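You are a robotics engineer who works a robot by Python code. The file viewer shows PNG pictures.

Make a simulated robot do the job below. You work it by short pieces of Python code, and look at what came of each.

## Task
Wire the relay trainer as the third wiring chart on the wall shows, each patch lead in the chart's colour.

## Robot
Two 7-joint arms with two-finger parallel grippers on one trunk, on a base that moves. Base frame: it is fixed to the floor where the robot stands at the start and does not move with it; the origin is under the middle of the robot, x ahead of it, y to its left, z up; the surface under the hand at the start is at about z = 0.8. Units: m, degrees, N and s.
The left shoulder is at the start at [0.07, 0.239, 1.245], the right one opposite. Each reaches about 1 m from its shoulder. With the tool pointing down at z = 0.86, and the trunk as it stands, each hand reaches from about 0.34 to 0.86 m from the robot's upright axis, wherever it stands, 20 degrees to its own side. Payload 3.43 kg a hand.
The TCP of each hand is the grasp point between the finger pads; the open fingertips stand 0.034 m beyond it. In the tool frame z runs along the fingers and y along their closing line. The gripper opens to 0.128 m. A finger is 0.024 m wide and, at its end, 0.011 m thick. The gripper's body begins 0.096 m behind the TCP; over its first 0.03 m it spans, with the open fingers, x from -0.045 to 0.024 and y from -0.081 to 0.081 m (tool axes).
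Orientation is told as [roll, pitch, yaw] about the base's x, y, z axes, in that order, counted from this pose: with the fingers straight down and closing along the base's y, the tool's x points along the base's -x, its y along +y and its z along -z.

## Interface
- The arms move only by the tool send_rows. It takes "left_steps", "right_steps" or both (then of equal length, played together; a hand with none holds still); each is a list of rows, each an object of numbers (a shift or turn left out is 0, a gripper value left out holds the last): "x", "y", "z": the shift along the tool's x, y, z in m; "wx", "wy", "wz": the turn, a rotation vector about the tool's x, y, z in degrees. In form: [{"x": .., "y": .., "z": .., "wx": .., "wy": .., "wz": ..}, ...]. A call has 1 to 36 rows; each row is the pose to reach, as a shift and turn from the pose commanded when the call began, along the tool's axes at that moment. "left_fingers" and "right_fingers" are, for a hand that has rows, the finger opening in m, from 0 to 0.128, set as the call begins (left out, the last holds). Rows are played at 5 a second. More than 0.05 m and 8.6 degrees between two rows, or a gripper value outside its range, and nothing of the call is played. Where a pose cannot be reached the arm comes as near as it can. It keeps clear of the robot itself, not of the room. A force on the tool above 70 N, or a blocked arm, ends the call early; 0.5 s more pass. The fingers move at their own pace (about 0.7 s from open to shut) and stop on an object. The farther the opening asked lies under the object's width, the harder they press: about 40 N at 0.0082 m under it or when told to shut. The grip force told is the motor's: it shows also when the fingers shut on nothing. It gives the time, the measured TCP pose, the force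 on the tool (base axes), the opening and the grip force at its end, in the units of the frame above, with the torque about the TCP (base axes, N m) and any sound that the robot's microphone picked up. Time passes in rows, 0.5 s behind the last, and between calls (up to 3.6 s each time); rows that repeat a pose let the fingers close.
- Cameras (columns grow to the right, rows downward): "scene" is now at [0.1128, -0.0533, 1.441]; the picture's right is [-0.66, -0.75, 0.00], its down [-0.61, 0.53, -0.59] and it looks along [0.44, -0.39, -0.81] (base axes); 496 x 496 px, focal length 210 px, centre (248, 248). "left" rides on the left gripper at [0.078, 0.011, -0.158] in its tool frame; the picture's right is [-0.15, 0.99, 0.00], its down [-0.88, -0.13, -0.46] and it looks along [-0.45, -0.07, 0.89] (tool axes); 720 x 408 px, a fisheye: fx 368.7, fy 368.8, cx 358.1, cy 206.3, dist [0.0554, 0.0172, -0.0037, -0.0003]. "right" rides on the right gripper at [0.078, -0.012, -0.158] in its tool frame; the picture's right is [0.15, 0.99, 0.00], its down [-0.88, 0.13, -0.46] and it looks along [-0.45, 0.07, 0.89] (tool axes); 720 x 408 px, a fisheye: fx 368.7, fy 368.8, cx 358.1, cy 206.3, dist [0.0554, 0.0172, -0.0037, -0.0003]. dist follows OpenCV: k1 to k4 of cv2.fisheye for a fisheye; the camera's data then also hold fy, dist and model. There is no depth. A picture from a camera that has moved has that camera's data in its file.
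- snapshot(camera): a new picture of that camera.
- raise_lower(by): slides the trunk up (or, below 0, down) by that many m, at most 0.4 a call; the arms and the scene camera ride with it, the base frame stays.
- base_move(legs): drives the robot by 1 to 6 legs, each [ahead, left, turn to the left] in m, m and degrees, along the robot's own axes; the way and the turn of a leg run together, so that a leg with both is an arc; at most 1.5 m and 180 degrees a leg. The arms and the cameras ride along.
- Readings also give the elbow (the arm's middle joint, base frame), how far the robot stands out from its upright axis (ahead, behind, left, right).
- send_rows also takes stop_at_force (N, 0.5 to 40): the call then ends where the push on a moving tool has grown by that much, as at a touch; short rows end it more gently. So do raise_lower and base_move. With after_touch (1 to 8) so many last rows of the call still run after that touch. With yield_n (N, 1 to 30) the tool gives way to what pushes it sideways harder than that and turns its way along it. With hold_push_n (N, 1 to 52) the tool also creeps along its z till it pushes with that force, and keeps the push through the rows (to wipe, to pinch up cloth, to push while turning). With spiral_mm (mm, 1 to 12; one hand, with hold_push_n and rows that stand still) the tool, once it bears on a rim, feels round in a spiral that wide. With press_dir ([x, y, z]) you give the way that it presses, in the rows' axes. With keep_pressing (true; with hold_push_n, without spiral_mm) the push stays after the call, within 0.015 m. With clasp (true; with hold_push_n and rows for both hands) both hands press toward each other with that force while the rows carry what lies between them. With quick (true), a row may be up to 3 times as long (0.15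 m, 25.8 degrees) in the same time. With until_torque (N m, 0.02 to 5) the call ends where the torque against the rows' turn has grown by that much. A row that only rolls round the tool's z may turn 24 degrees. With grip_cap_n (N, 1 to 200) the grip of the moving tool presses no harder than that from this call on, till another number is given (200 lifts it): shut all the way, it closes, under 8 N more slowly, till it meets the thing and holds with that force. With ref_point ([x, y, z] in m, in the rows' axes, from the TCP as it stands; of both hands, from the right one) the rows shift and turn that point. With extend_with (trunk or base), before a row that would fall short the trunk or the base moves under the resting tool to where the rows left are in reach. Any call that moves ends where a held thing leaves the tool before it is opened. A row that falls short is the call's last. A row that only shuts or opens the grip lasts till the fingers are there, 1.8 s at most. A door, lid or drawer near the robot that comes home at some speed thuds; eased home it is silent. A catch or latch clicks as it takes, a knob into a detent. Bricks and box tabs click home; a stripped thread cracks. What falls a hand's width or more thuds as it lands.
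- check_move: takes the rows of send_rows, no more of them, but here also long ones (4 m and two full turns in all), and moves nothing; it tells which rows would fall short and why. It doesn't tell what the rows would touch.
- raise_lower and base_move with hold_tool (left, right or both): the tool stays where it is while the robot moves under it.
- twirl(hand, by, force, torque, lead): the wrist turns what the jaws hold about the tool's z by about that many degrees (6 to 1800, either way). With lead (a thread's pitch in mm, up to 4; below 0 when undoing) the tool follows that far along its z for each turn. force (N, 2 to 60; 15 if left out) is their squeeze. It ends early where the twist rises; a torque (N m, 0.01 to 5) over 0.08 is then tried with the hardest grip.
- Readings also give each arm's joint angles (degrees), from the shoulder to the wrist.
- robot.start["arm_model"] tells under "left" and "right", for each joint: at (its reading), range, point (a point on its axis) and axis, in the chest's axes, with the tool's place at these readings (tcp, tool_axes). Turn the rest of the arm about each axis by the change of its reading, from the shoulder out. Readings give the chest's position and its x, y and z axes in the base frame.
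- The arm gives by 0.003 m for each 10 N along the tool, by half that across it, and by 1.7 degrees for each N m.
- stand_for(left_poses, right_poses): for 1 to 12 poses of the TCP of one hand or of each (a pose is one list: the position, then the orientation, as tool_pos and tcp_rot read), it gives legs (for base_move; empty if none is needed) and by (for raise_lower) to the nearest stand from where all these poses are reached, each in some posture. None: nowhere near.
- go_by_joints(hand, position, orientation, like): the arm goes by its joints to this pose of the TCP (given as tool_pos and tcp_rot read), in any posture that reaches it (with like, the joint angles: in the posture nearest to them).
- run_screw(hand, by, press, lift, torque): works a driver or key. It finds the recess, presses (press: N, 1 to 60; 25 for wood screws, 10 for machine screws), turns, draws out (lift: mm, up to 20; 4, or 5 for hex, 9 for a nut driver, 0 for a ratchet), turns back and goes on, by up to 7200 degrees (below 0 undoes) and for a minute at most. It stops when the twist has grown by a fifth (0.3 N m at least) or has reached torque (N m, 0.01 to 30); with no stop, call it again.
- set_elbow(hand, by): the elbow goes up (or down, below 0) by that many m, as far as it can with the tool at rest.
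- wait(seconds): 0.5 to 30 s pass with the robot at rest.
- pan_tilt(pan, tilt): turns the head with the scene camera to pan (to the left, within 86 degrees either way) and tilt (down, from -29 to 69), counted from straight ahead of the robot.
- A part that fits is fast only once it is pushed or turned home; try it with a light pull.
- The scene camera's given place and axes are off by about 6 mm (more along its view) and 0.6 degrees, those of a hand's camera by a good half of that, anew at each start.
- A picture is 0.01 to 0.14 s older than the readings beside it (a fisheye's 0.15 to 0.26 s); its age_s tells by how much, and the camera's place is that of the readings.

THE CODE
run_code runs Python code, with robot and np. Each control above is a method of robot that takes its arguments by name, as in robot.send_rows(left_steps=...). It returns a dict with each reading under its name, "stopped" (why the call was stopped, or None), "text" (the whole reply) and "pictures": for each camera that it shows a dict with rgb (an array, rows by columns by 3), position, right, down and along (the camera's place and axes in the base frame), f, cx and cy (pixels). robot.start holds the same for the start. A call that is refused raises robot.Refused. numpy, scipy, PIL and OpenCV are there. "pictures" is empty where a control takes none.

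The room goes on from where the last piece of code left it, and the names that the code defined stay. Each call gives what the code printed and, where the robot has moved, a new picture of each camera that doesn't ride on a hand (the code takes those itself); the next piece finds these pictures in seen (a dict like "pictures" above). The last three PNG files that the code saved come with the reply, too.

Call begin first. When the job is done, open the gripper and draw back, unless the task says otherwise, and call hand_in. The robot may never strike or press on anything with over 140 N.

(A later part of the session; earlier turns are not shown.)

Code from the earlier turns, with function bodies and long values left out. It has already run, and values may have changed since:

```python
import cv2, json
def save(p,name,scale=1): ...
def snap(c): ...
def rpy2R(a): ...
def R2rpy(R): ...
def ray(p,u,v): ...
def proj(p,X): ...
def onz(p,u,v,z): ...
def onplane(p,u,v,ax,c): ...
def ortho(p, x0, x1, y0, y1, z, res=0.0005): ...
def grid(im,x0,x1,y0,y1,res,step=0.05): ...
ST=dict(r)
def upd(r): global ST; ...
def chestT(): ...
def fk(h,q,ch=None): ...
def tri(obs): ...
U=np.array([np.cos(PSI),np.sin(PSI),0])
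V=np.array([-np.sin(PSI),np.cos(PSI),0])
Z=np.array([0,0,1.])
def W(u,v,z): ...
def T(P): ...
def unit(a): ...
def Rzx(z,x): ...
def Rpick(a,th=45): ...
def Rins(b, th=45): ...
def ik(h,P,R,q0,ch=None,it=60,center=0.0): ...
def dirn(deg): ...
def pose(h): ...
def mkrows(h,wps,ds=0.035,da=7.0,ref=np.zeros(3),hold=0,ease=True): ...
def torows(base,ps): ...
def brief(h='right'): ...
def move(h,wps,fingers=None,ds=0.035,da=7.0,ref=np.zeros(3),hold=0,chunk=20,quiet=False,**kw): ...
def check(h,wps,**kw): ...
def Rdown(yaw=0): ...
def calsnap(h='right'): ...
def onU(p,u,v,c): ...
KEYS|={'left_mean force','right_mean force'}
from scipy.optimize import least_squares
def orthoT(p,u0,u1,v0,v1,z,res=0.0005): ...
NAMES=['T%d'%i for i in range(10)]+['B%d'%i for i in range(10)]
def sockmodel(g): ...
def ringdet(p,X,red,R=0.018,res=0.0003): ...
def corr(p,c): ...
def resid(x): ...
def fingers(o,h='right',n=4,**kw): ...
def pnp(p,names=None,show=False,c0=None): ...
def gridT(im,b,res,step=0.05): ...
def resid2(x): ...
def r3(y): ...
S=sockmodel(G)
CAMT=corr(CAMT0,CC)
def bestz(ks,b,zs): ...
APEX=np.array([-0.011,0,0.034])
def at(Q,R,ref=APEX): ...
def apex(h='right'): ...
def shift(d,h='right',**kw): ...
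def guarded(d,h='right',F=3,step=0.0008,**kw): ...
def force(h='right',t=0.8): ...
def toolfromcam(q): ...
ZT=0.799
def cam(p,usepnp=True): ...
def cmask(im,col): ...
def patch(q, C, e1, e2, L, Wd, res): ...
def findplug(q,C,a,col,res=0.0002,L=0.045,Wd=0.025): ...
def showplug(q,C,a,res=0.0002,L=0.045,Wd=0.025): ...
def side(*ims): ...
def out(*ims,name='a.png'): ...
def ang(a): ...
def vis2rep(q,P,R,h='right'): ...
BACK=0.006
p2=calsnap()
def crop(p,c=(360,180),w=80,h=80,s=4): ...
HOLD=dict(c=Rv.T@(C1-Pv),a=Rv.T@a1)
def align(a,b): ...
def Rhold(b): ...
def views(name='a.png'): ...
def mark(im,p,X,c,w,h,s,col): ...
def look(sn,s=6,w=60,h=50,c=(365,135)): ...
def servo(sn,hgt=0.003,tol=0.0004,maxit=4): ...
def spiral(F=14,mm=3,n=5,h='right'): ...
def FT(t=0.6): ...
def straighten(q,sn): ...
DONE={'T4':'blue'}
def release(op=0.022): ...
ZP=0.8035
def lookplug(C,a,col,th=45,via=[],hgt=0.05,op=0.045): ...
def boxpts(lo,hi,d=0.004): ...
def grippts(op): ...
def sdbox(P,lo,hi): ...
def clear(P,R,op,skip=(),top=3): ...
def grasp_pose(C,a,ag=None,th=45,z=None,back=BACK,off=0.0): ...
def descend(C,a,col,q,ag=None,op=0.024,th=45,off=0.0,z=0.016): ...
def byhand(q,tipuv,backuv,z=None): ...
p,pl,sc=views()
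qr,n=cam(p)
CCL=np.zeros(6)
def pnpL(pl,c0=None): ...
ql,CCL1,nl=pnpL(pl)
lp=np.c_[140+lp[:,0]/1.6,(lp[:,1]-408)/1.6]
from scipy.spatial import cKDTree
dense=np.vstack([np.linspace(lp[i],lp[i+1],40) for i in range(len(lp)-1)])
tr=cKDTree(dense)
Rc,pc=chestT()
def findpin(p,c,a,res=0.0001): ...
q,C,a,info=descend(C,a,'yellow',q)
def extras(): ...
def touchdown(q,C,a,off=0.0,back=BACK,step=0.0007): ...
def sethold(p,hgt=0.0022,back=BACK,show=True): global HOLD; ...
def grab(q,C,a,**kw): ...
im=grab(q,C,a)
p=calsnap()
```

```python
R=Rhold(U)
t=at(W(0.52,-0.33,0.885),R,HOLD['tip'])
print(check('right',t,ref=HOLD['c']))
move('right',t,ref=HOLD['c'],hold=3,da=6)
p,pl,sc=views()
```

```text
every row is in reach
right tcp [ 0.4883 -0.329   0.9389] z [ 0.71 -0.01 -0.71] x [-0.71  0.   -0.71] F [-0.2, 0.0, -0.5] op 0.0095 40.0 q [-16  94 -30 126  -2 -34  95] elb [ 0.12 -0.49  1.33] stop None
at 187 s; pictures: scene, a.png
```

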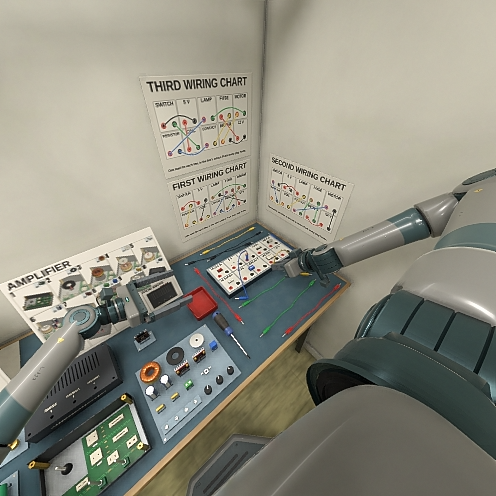

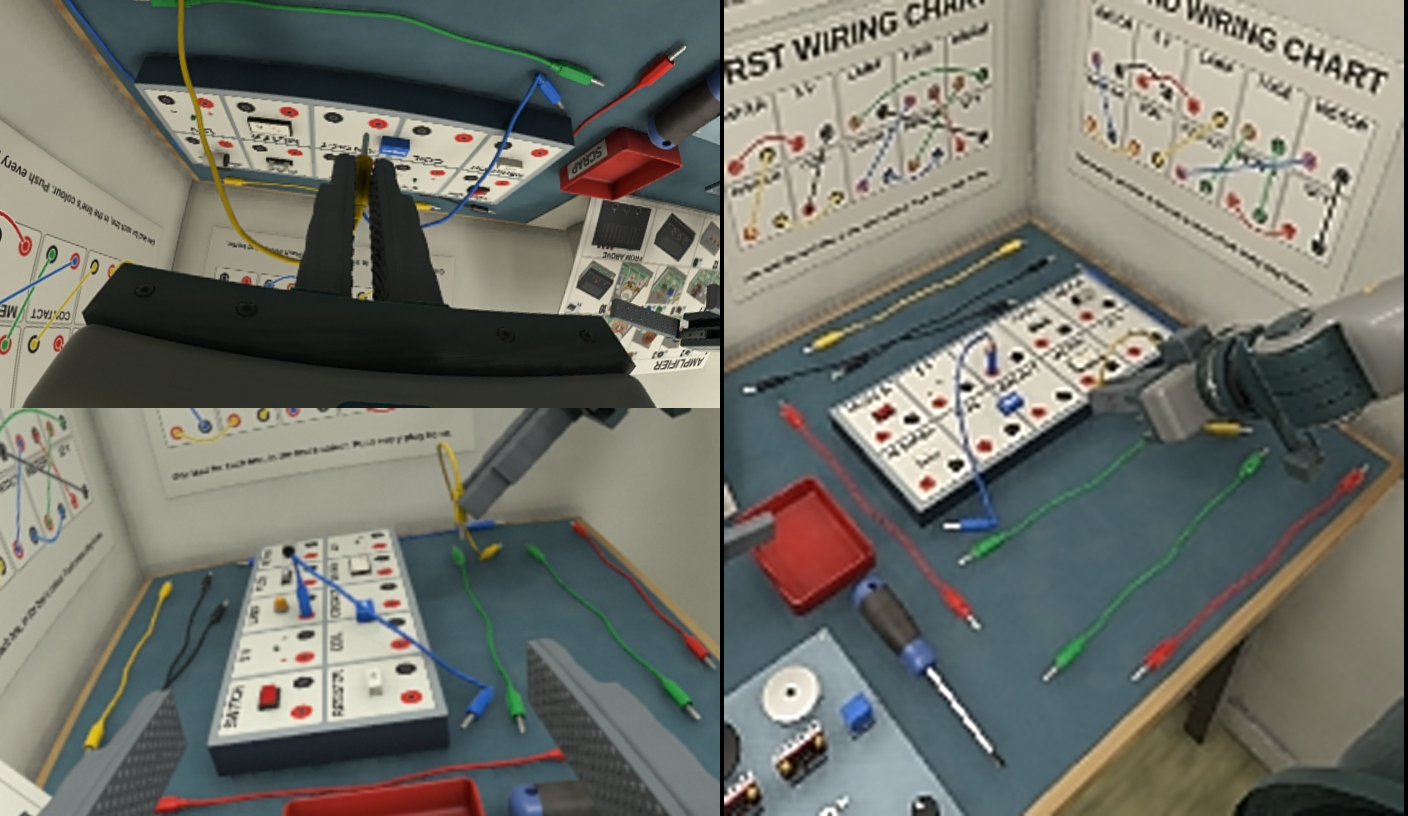

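```python
out(crop(pl,(440,70),60,60,5),crop(p,(190,60),80,60,5))
```

```text
at 187 s; pictures: a.png
```

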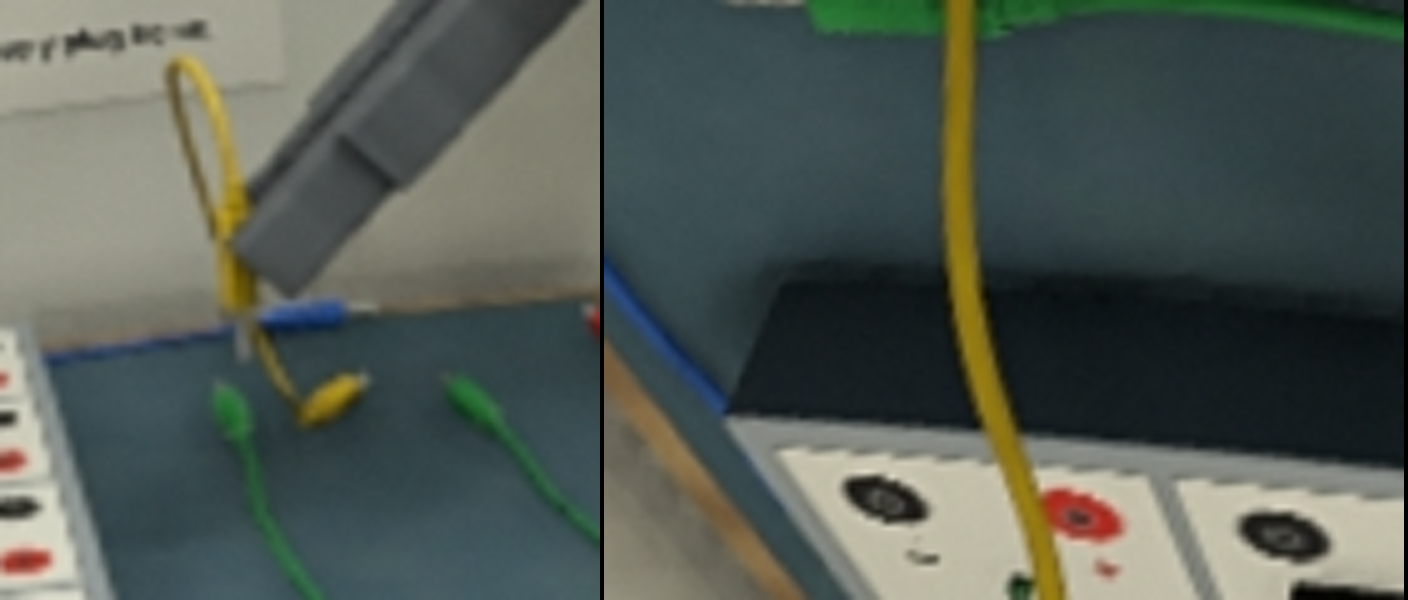

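```python
def hover(sn,b,via=[],hgt=0.010):
    R=Rhold(b); s=S[sn]
    ts=list(via)+[at(s+0.035*Z-0.03*b,R,HOLD['tip']),at(s+hgt*Z,R,HOLD['tip'])]
    print('clear',clear(*at(s-0.016*Z,R,HOLD['tip']),0.022,skip=('trainer',)))
    c=check('right',ts)
    if c!='every row is in reach': print(c); return False
    return move('right',ts,ds=0.02,da=6,hold=3,ref=HOLD['c'])
sn='T8'
hover(sn,dirn(-20))
q,tip,ax,im1=servo(sn,0.003)
p,pl,sc=views()
out(im1,name='b.png')
```

```text
clear [(11.3, 'finger', 'motor'), (22.3, 'finger', 'meter'), (23.1, 'finger', 'fuse')]
right tcp [ 0.6397 -0.4598  0.8963] z [ 0.67 -0.24 -0.7 ] x [-0.66  0.24 -0.71] F [0.4, -1.0, -0.2] op 0.0095 40.1 q [ 13  67 -29  92  32 -42  52] elb [ 0.15 -0.44  1.15] stop None
n 12 tip-socket mm [-2.1  0.6  8.2] axis [ 0.001 -0.002 -1.   ]
n 11 tip-socket mm [ 0.6 -0.6  2.6] axis [-0.001 -0.001 -1.   ]
n 11 tip-socket mm [ 0.3 -0.7  3. ] axis [-0.001 -0.    -1.   ]
n 11 tip-socket mm [0.3 0.5 3.3] axis [-0.001  0.    -1.   ]
at 194 s; pictures: scene, a.png, b.png
```

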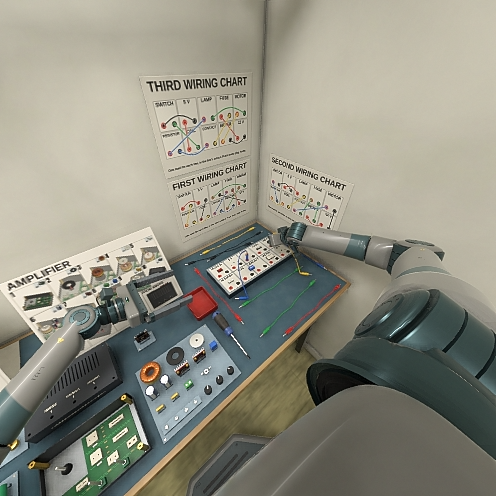

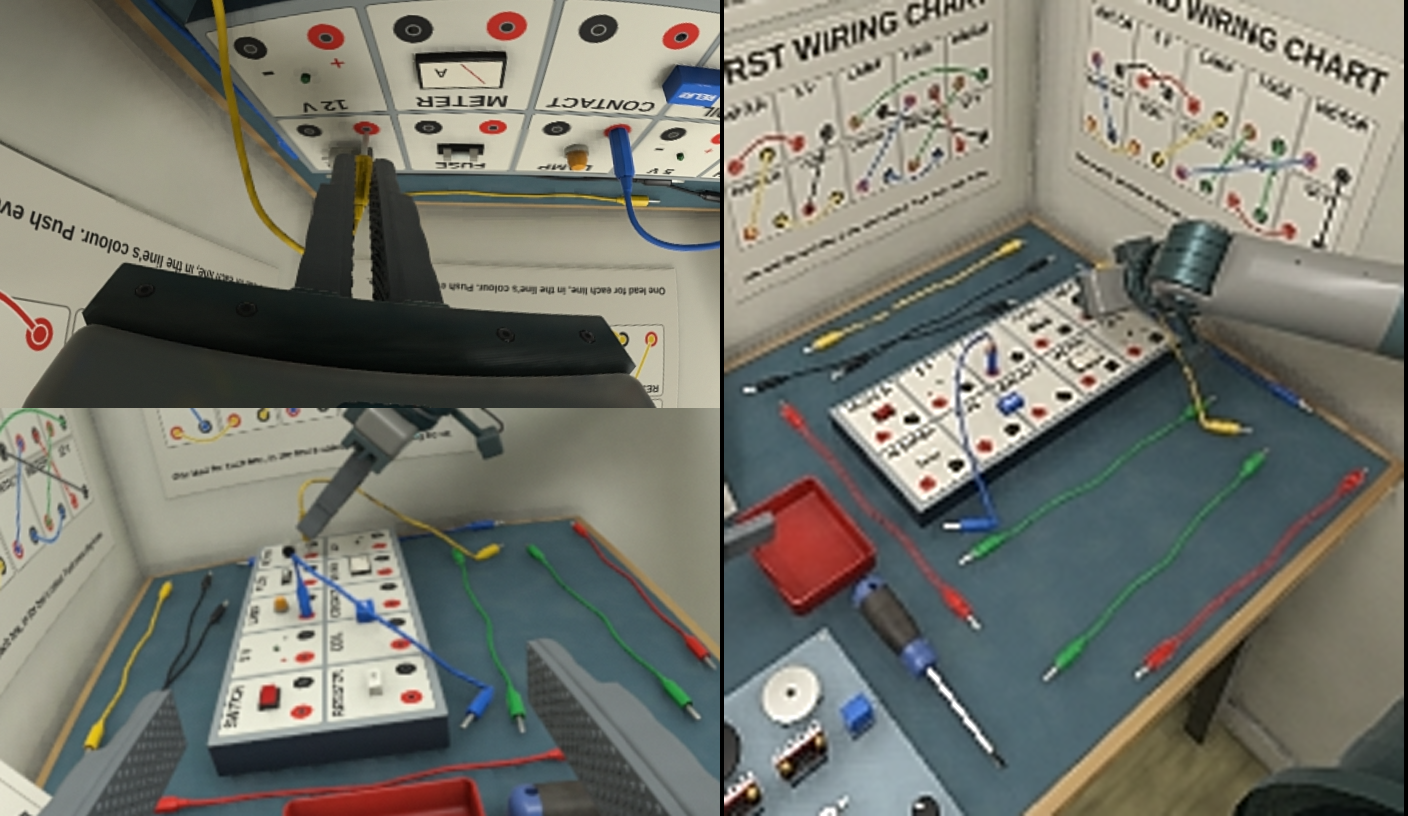

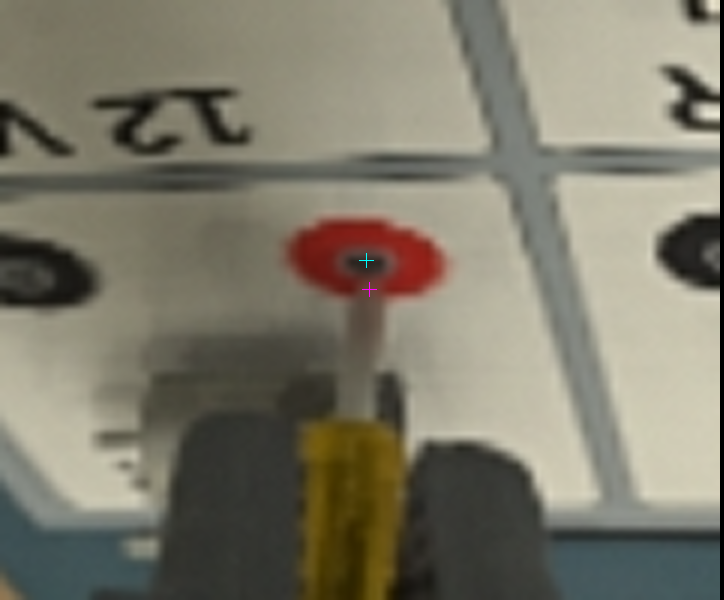

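```python
r=guarded(-0.012*Z,F=6,step=0.0006)
q,tip,ax,im1=look(sn)
out(im1)
```

```text
guarded: [] moved [ 0.0006  0.0001 -0.0078] F [-1.1, 0.7, 4.8]
n 11 tip-socket mm [-0.4  0.  -5.9] axis [ 0.001 -0.001 -1.   ]
at 198 s; pictures: scene, a.png
```

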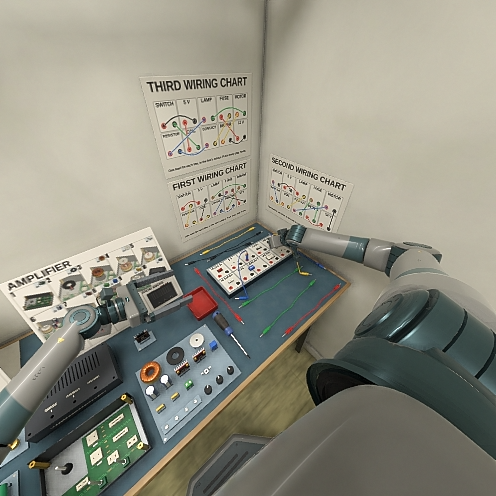

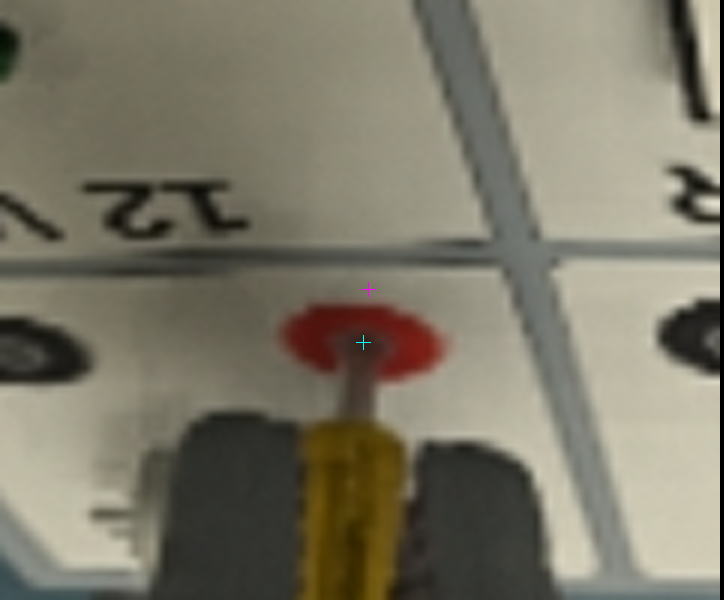

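```python
def depth(sn):
    p=calsnap(); q,n=cam(p); Pv,Rv=toolfromcam(q); tip=Pv+Rv@HOLD['tip']; return T(tip-S[sn])*1e3,n,q
def pushhome(sn,Fmax=14.5):
    log=[]; snapped=False; d,n,q=depth(sn)
    for i in range(22):
        st=0.003 if d[2]>-11.5 else 0.0015
        P,R=pose('right'); r=upd(robot.send_rows(right_steps=torows((P,R),[(P-st*Z*s,R) for s in (0.5,1,1)])))
        ex=extras(); f=FT(0.5); ex+=extras(); snapped|=any('snap' in e for e in ex)
        d,n,q=depth(sn); log.append('%.1f/%.0fN%s'%(d[2],f[2],'*' if ex else ''))
        if ex and not snapped: print(ex)
        if f[2]>Fmax or np.hypot(f[0],f[1])>10: break
    print('  push:',' '.join(log),'snap',snapped,'lat',d[:2].round(1),f,'n',n)
    shift(0.001*f[2]/2.1*Z,hold=2,quiet=True); d,n,q=depth(sn); print('  unloaded',FT(0.5),d.round(1))
    return d[2],snapped,q
dz,snapped,q=pushhome(sn)
im=crop(q,(365,150),60,50,5)
if snapped and dz<-15:
    DONE[sn]='yellow'; release(); p,pl,sc=views()
out(im,name='b.png')
```

```text
push: -10.1/4N -11.1/7N -12.1/10N -12.4/11N -15.6/9N* -16.8/9N -16.8/11N -16.8/14N -16.8/16N snap True lat [-0.1 -0.1] [-4.9  1.2 16. ] n 11
  unloaded [-1.5  1.   4.2] [ -0.1  -0.  -16.8]
at 215 s; pictures: scene, a.png, b.png
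```

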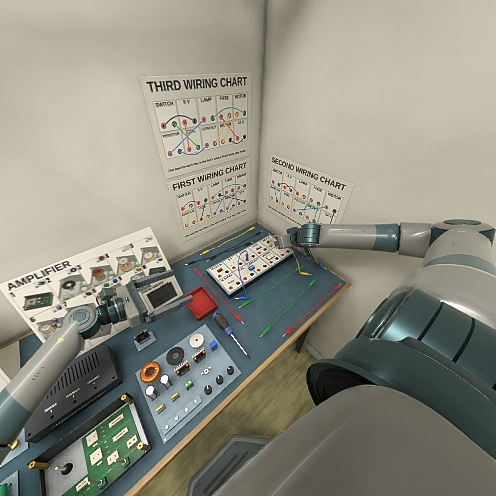

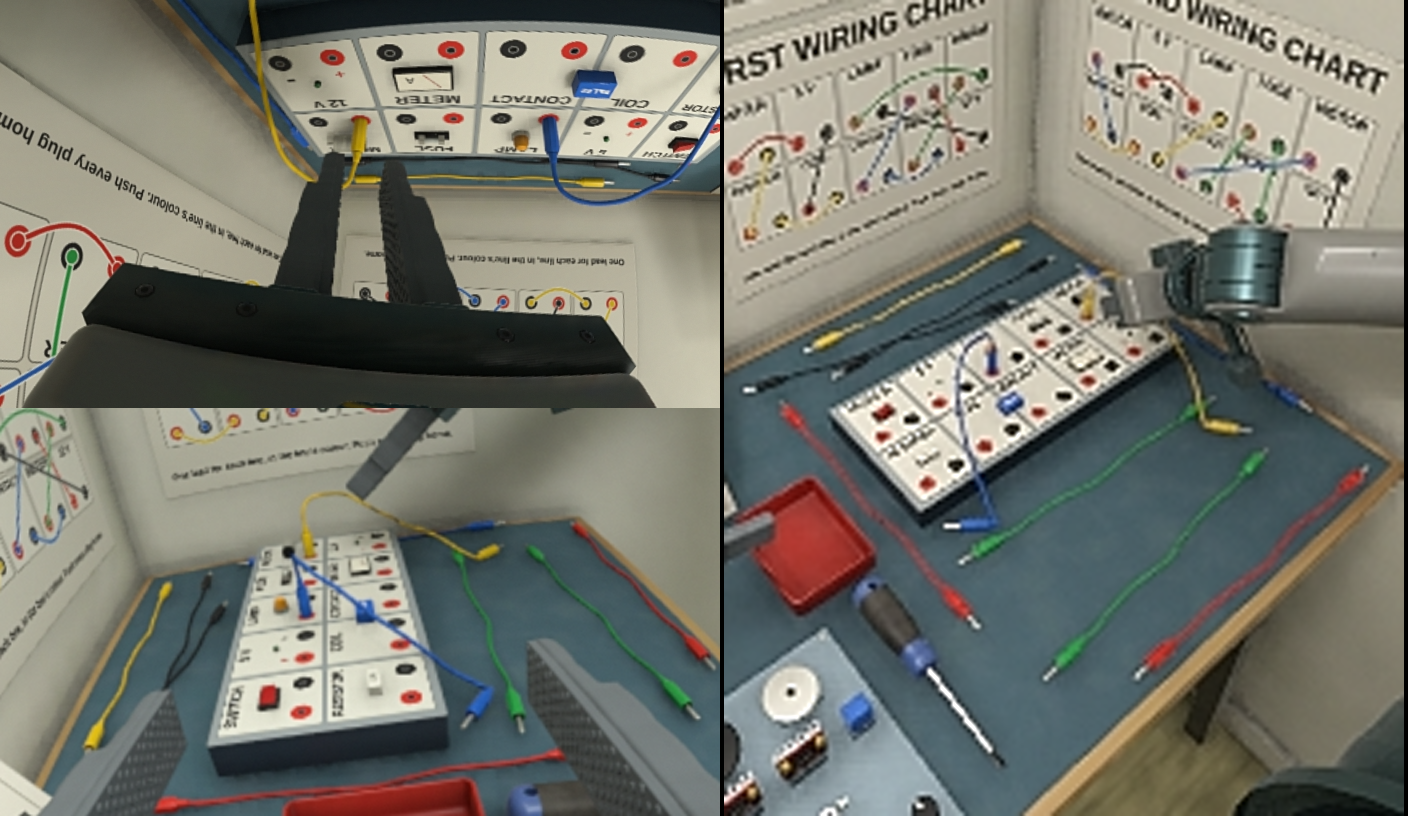

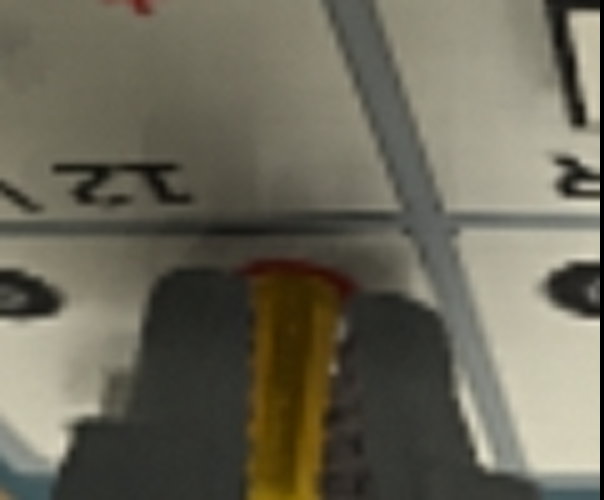

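```python
def lcrop2px(X,Y): return 140+X/1.6,(Y-408)/1.6
ql,_,nl=pnpL(pl,CCL1)
C,a=byhand(ql,lcrop2px(504,546),lcrop2px(476,557)); print(nl,T(C),ang(a))
print(clear(*grasp_pose(C,a),0.024))
q,C,a,info=lookplug(C,a,'yellow',via=[at(W(0.55,-0.44,0.96),Rzx(-Z,dirn(190)))],hgt=0.06)
out(q['rgb'],showplug(q,C,a))
```

```text
len 0.0479
10 [ 0.4598 -0.4779  0.8035] -148.57852729165617
[(32.7, 'body', 'meter'), (34.8, 'body', 'trainer'), (41.2, 'body', 'T8')]
right tcp [ 0.4912 -0.4589  0.8975] z [-0.6  -0.36 -0.71] x [-0.6  -0.37  0.71] F [0.1, 0.5, 0.0] op 0.0444 0.1 q [  62   57  -84   66   67 -110  -21] elb [ 0.32 -0.4   1.2 ] stop None
look 0 [ 0.4554 -0.4826  0.8035] -141.4 [0.0307 0.0118] out 0.689
at 219 s; pictures: scene, a.png
```

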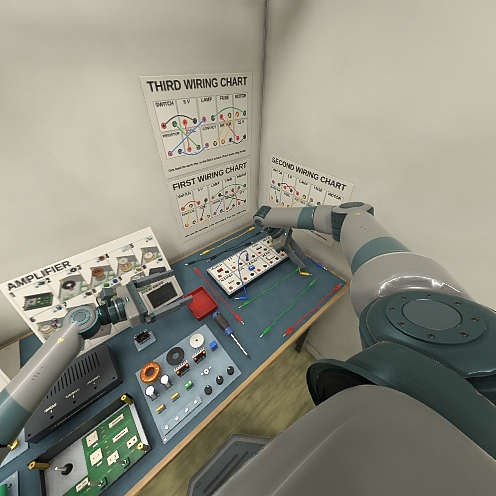

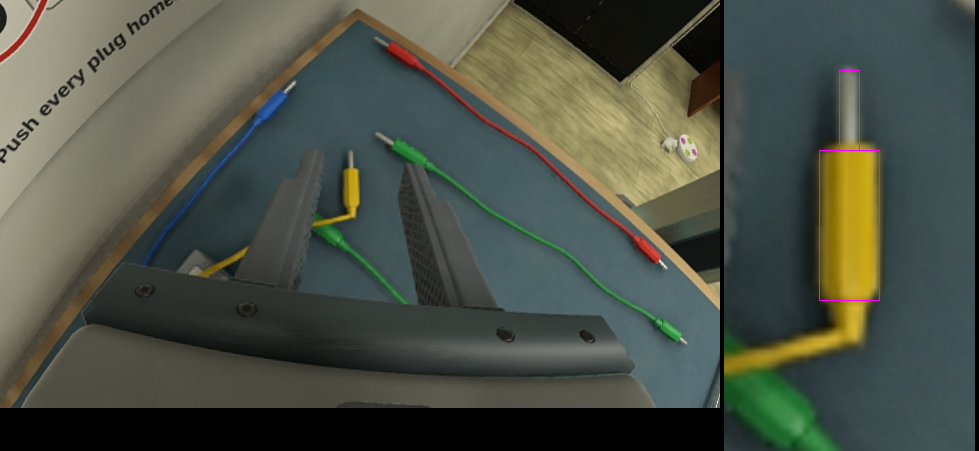

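```python
q,C,a,info=descend(C,a,'yellow',q,op=0.024,z=0.012)
print(clear(*grasp_pose(C,a),0.024)); brief()
out(q['rgb'],showplug(q,C,a))
```

```text
relook 0 [ 0.4552 -0.4826  0.8035] -141.0 [0.03   0.0108] apex-want mm [-0.4  0.2  5.7]
[(33.0, 'body', 'meter'), (34.8, 'body', 'trainer'), (48.0, 'finger', 'trainer')]
right tcp [ 0.473  -0.4689  0.8417] z [-0.55 -0.45 -0.7 ] x [-0.55 -0.44  0.71] F [-0.3, 0.1, 0.0] op 0.0235 0.0 q [  56   56  -86   67   62 -102  -23] elb [ 0.31 -0.4   1.18] stop None
at 221 s; pictures: scene, a.png
```

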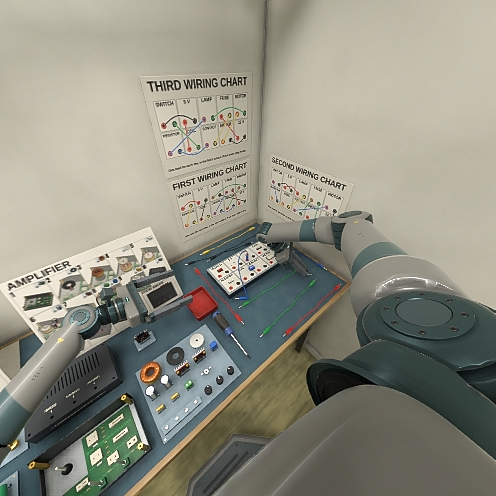

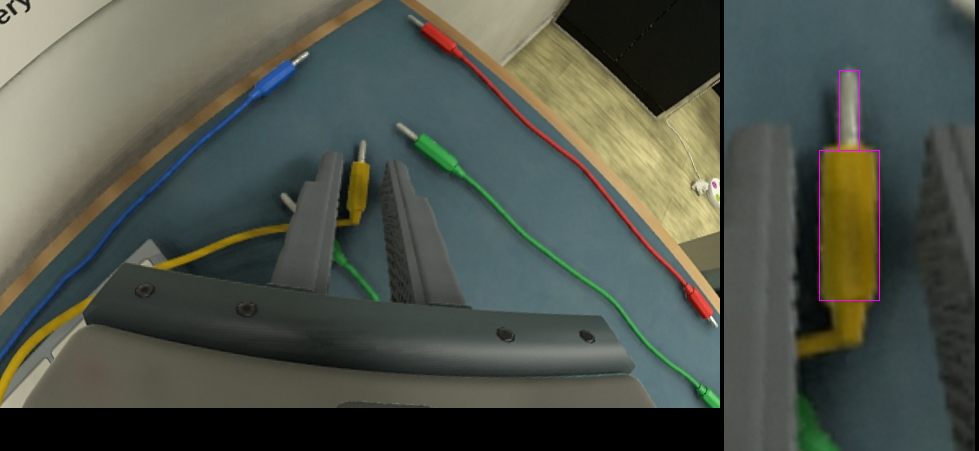

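```python
im=grab(q,C,a)
shift(0.02*Z,ds=0.008,quiet=True); shift(0.04*Z+0.02*U+0.01*V,ds=0.02,hold=2)
p=calsnap(); print(findpin(p,HOLD['c'],HOLD['a']))
pl=calsnap('left')
out(im,p['rgb'],crop(pl,(420,70),70,70,3))
```

```text
guarded: ["stopped in row 17 (right hand): the force on the tool changed by as much as was asked; the commanded pose now lies on the row's line, as far along as the tool got"] moved [-0.0003  0.0008 -0.0099] F [-0.4, 0.9, 3.1]
  touch: n 0 apex vis [ 0.4601 -0.479   0.8012] rep [ 0.4603 -0.479   0.8006]
  hold: pin 17.7..32.5 y 0.8 c [-0.0042  0.      0.0377] a [ 0.7009 -0.      0.7133] op 0.0096
right tcp [ 0.493 -0.459  0.892] z [-0.56 -0.44 -0.7 ] x [-0.55 -0.44  0.71] F [0.2, 0.2, 0.0] op 0.0096 39.9 q [  60   57  -84   71   63 -109  -24] elb [ 0.31 -0.39  1.2 ] stop None
(np.float64(0.0163), np.float64(0.0312), 0.0007335437140869593)
at 230 s; pictures: scene, a.png
```

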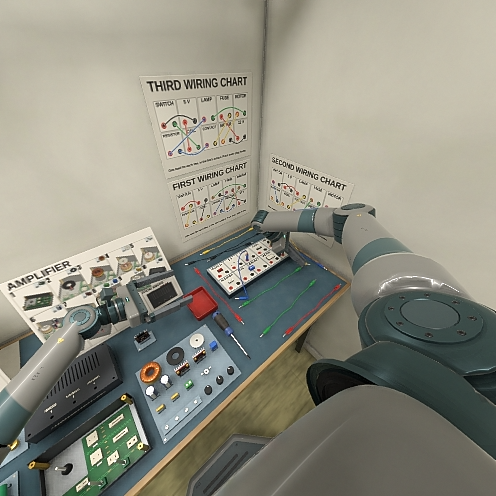

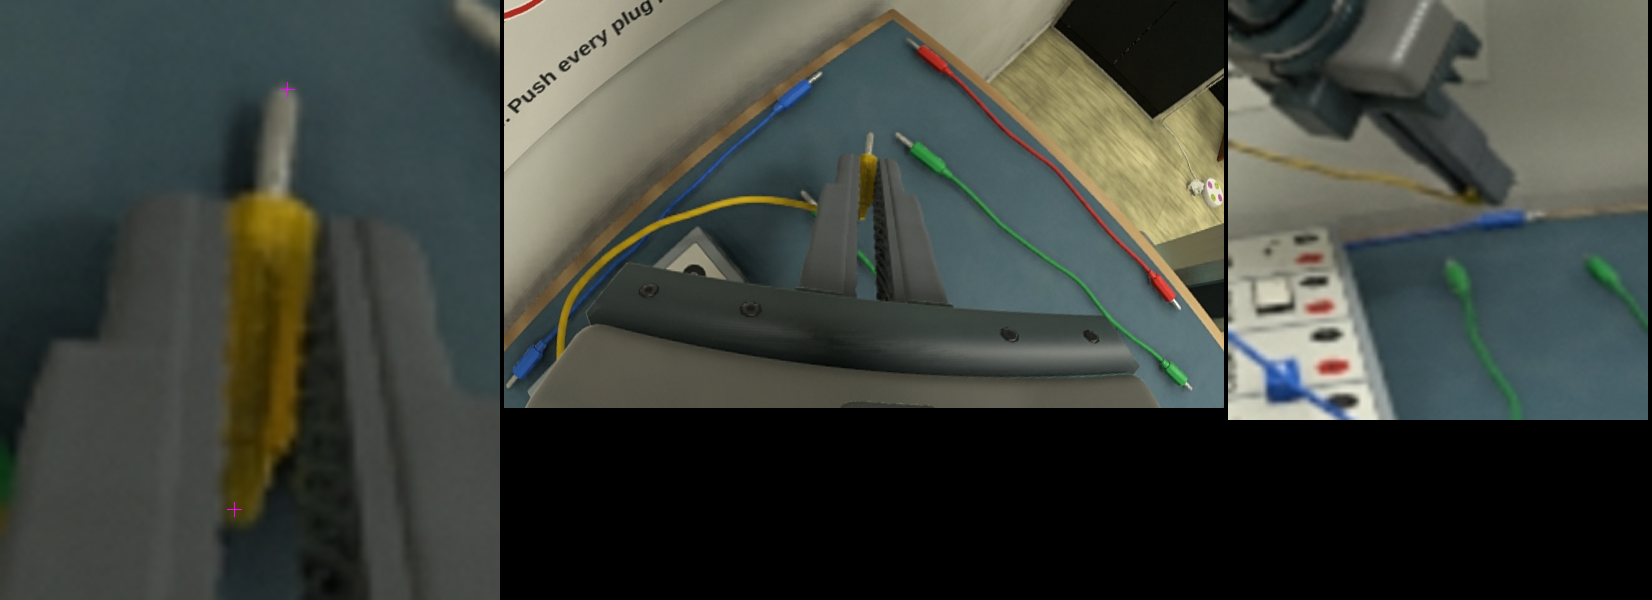

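```python
sn='B6'; b=dirn(0)
hover(sn,b,via=[at(W(0.53,-0.43,0.885),Rzx(-Z,dirn(200)),HOLD['c']),at(W(0.54,-0.41,0.875),Rhold(b),HOLD['tip'])])
q,tip,ax,im1=servo(sn,0.003,tol=0.0006)
p,pl,sc=views()
out(im1,name='b.png')
```

```text
clear [(16.9, 'finger', 'meter'), (61.9, 'finger', 'relay'), (87.6, 'finger', 'T8')]
right tcp [ 0.5583 -0.3933  0.8984] z [ 0.71  0.   -0.71] x [-0.71 -0.   -0.71] F [-0.4, 0.0, 0.8] op 0.0096 40.0 q [ 40  85 -79 106  16 -21  73] elb [ 0.14 -0.48  1.27] stop None
n 13 tip-socket mm [-1.6 -0.3  9.3] axis [ 0.001 -0.001 -1.   ]
n 11 tip-socket mm [-0.4 -0.4  3.1] axis [ 0.001 -0.001 -1.   ]
n 9 tip-socket mm [ 0.  -0.1  3. ] axis [ 0.001 -0.002 -1.   ]
at 237 s; pictures: scene, a.png, b.png
```

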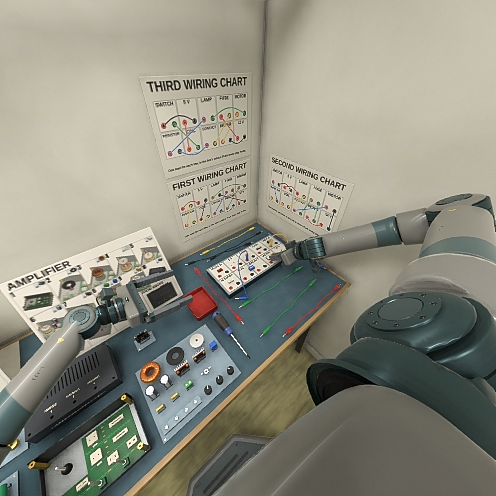

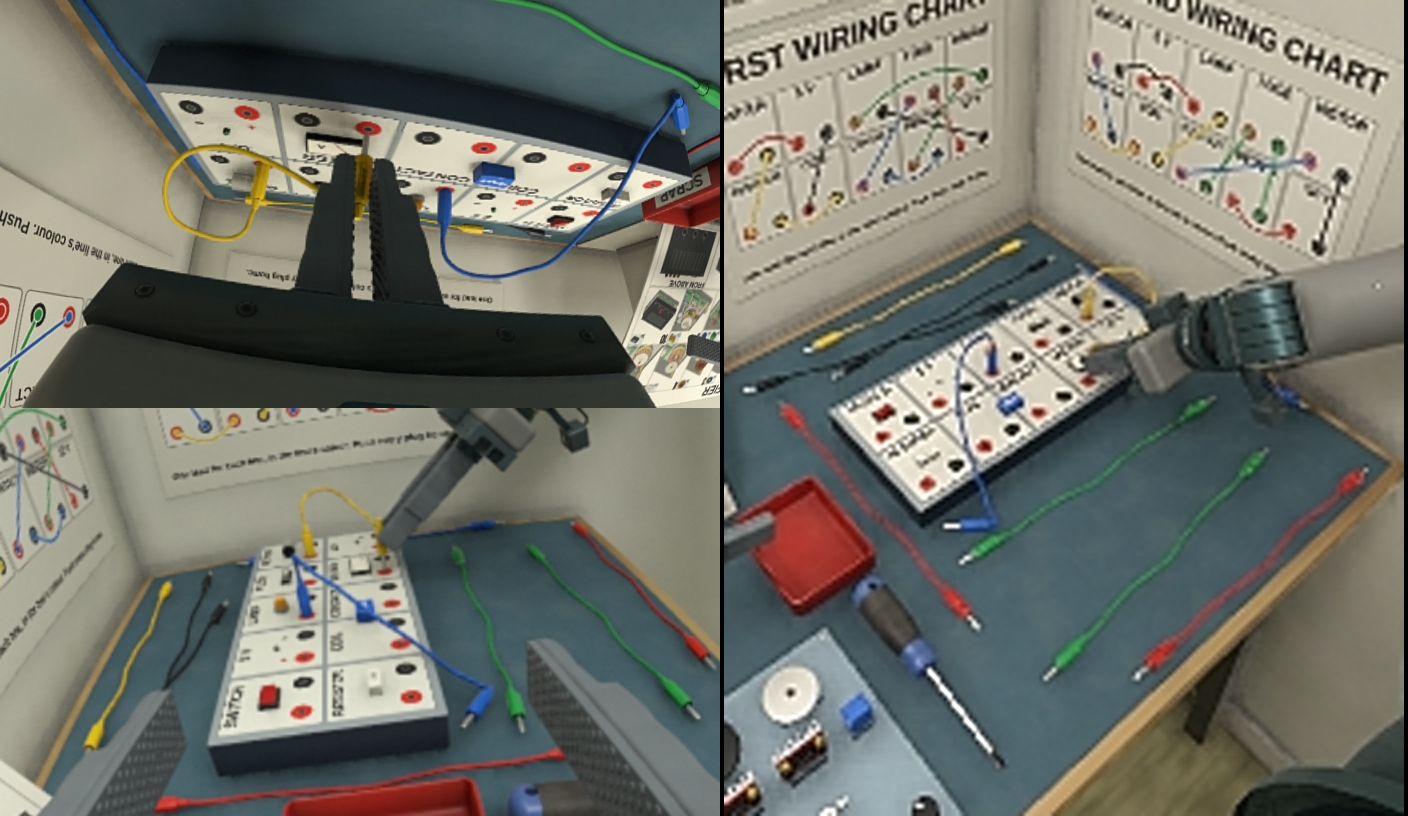

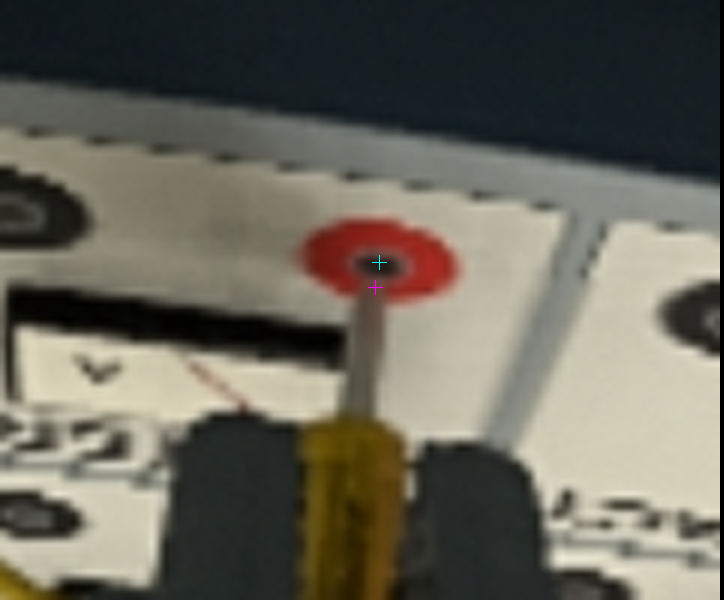

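```python
def insert(sn,col,rel=True):
    r=guarded(-0.013*Z,F=7,step=0.0007)
    d,n,q=depth(sn); print('  entry',d.round(1),'n',n)
    if d[2]>-3:
        print('  NOT IN'); return False,look(sn)[3]
    dz,snapped,q=pushhome(sn); im=crop(q,(365,150),60,50,4)
    if snapped and dz<-14.5:
        DONE[sn]=col
        if rel: release()
        return True,im
    return False,im
shift(0.0004*V,hold=2,quiet=True)
ok,im=insert(sn,'yellow'); print(ok)
p,pl,sc=views()
if not ok: out(im,name='b.png')
```

```text
guarded: [] moved [-0.0012  0.0004 -0.0106] F [-1.3, 1.2, 3.1]
  entry [ 0.1  0.3 -8. ] n 10
  push: -10.8/5N -12.1/9N -12.5/10N -13.1/12N -16.2/8N* -17.1/12N -17.1/15N snap True lat [0.2 0.3] [-3.9  1.2 14.6] n 9
  unloaded [-0.3  1.2  0.7] [  0.    0.3 -17.1]
True
at 255 s; pictures: scene, a.png
```

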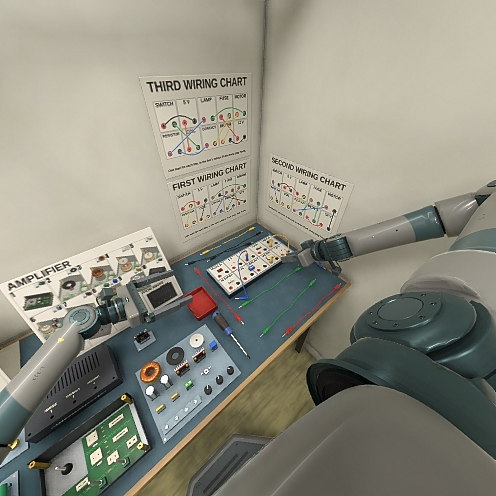

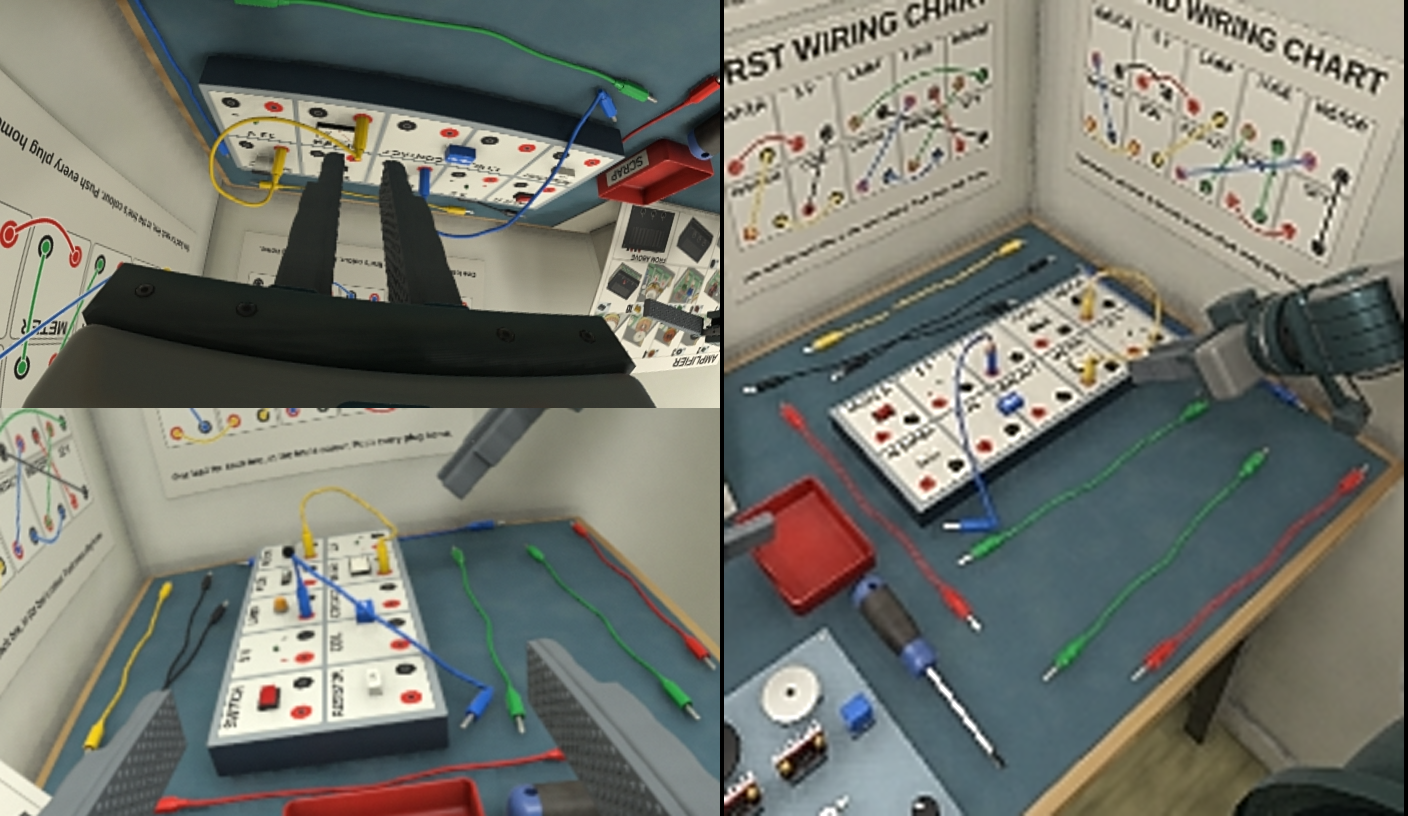

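```python
C=W(0.495,-0.479,ZP); a=dirn(-91)
print(clear(*grasp_pose(C,a),0.024))
q,C,a,info=lookplug(C,a,'green',via=[at(W(0.49,-0.42,0.95),Rins(dirn(-30),60))])
q,C,a,info=descend(C,a,'green',q,z=0.012)
good=info is not None and abs(info[0]-0.030)<0.002 and abs(info[1]-0.011)<0.0015
ims=[showplug(q,C,a)]
if good:
    ims.append(grab(q,C,a))
    shift(0.02*Z,ds=0.008,quiet=True); shift(0.09*Z+0.05*V,ds=0.02,hold=2)
    p=calsnap(); print(findpin(p,HOLD['c'],HOLD['a'])); ims.append(crop(snap('scene'),proj(snap('scene'),apex()+0.04*V).astype(int),50,50,6))
out(*ims)
```

```text
[(20.0, 'body', 'B6'), (34.8, 'body', 'trainer'), (41.3, 'finger', 'trainer')]
right tcp [ 0.4962 -0.442   0.8864] z [-0.02 -0.7  -0.71] x [-0.01 -0.71  0.7 ] F [1.0, -0.6, 0.4] op 0.0446 0.0 q [ 50  67 -81 102  35 -97 -46] elb [ 0.24 -0.44  1.2 ] stop None
look 4 [ 0.4951 -0.4795  0.8035] -92.4 [0.0315 0.012 ] out 0.7
relook 4 [ 0.4949 -0.48    0.8035] -92.6 [0.0308 0.0114] apex-want mm [0.4 0.2 7.1]
  guarded: ["stopped in row 18 (right hand): the force on the tool changed by as much as was asked; the commanded pose now lies on the row's line, as far along as the tool got"] moved [ 0.001   0.0011 -0.0097] F [-0.1, 1.0, 2.9]
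  touch: n 4 apex vis [ 0.496  -0.4733  0.8007] rep [ 0.4956 -0.473   0.8011]
  hold: pin 17.1..32.3 y 0.1 c [-0.0043  0.      0.0375] a [ 0.7108 -0.      0.7034] op 0.0094
right tcp [ 0.4954 -0.4073  0.9422] z [-0.03 -0.7  -0.71] x [-0.03 -0.71  0.7 ] F [0.1, -0.4, -1.4] op 0.0094 39.6 q [  54   68  -79  110   39 -107  -44] elb [ 0.25 -0.44  1.22] stop None
(np.float64(0.015899999999999997), np.float64(0.0312), 7.3759755672606e-05)
at 272 s; pictures: scene, a.png
```

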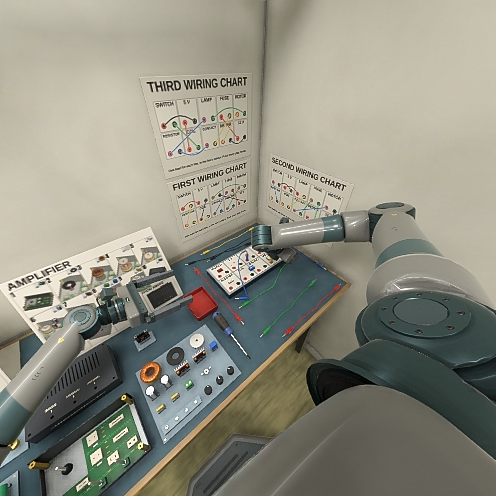

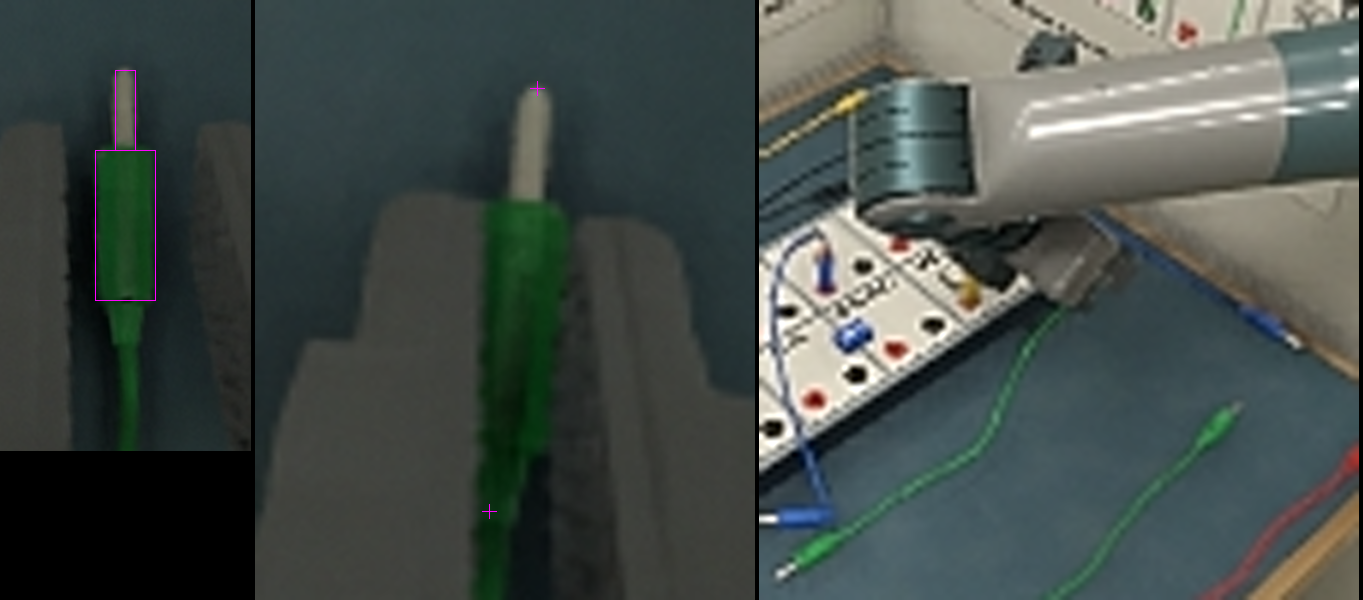

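```python
t=at(W(0.47,-0.39,0.885),Rhold(U),HOLD['tip'])
print(check('right',t,ref=HOLD['c']))
move('right',t,ref=HOLD['c'],hold=3,da=6)
p,pl,sc=views()
```

```text
every row is in reach
right tcp [ 0.441  -0.3913  0.9389] z [ 0.71 -0.   -0.7 ] x [-0.7  -0.   -0.71] F [-0.2, 0.5, -0.6] op 0.0094 40.1 q [  59  100 -106  122   -4  -22   91] elb [ 0.04 -0.48  1.34] stop None
at 277 s; pictures: scene, a.png
```

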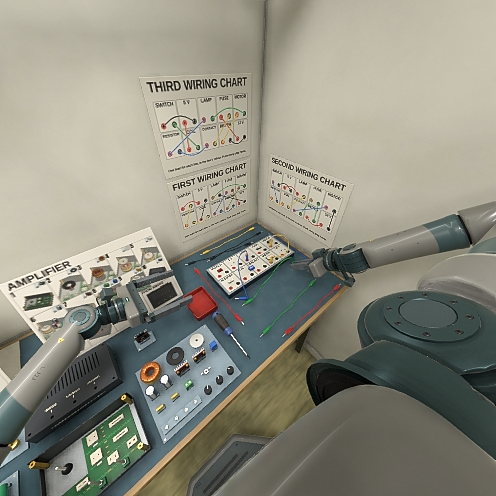

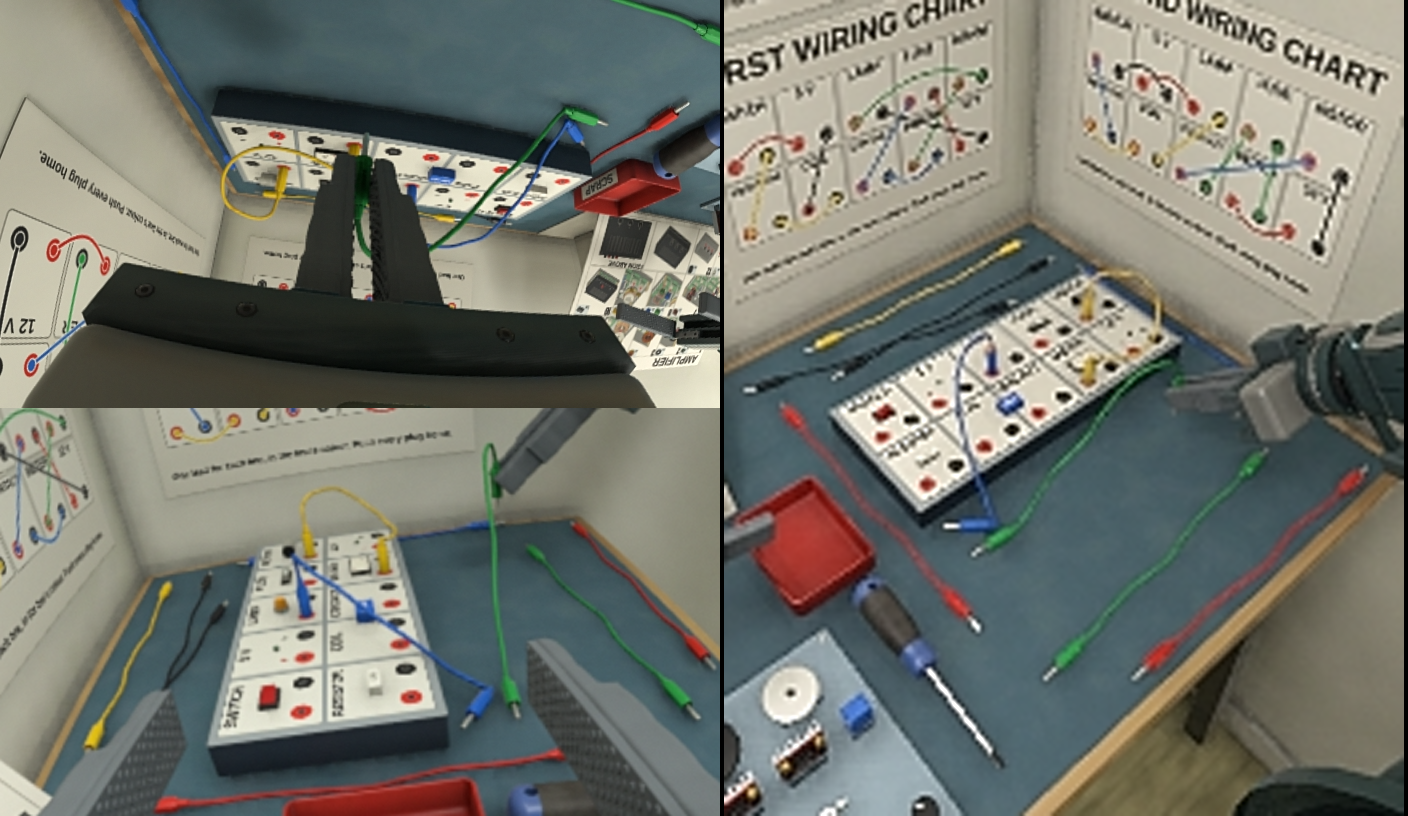

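```python
def elbow_low(maxj2=75):
    for i in range(3):
        if ST['right_joint angles'][1]>maxj2:
            upd(robot.set_elbow(hand='right',by=-0.1))
    brief()
elbow_low()
R=Rhold(U)
ts=[at(W(0.49,-0.33,0.96),R,HOLD['tip']),at(W(0.50,-0.29,1.03),R,HOLD['tip']),at(W(0.49,-0.31,1.06),R,HOLD['tip'])]
print(check('right',ts))
move('right',ts,ds=0.012,hold=6)
p,pl,sc=views()
```

```text
right tcp [ 0.441  -0.3912  0.9387] z [ 0.71 -0.   -0.7 ] x [-0.7  -0.   -0.71] F [1.0, 0.6, -0.1] op 0.0094 39.5 q [ 121  116 -146  122   42  -32   30] elb [-0.05 -0.45  1.21] stop None
every row is in reach
right tcp [ 0.4584 -0.3085  1.1164] z [ 0.71  0.   -0.7 ] x [-0.7   0.   -0.71] F [0.5, -0.2, -1.8] op 0.0094 39.8 q [ 112  109 -116  142   53  -56   43] elb [-0.01 -0.47  1.27] stop None
at 288 s; pictures: scene, a.png
```

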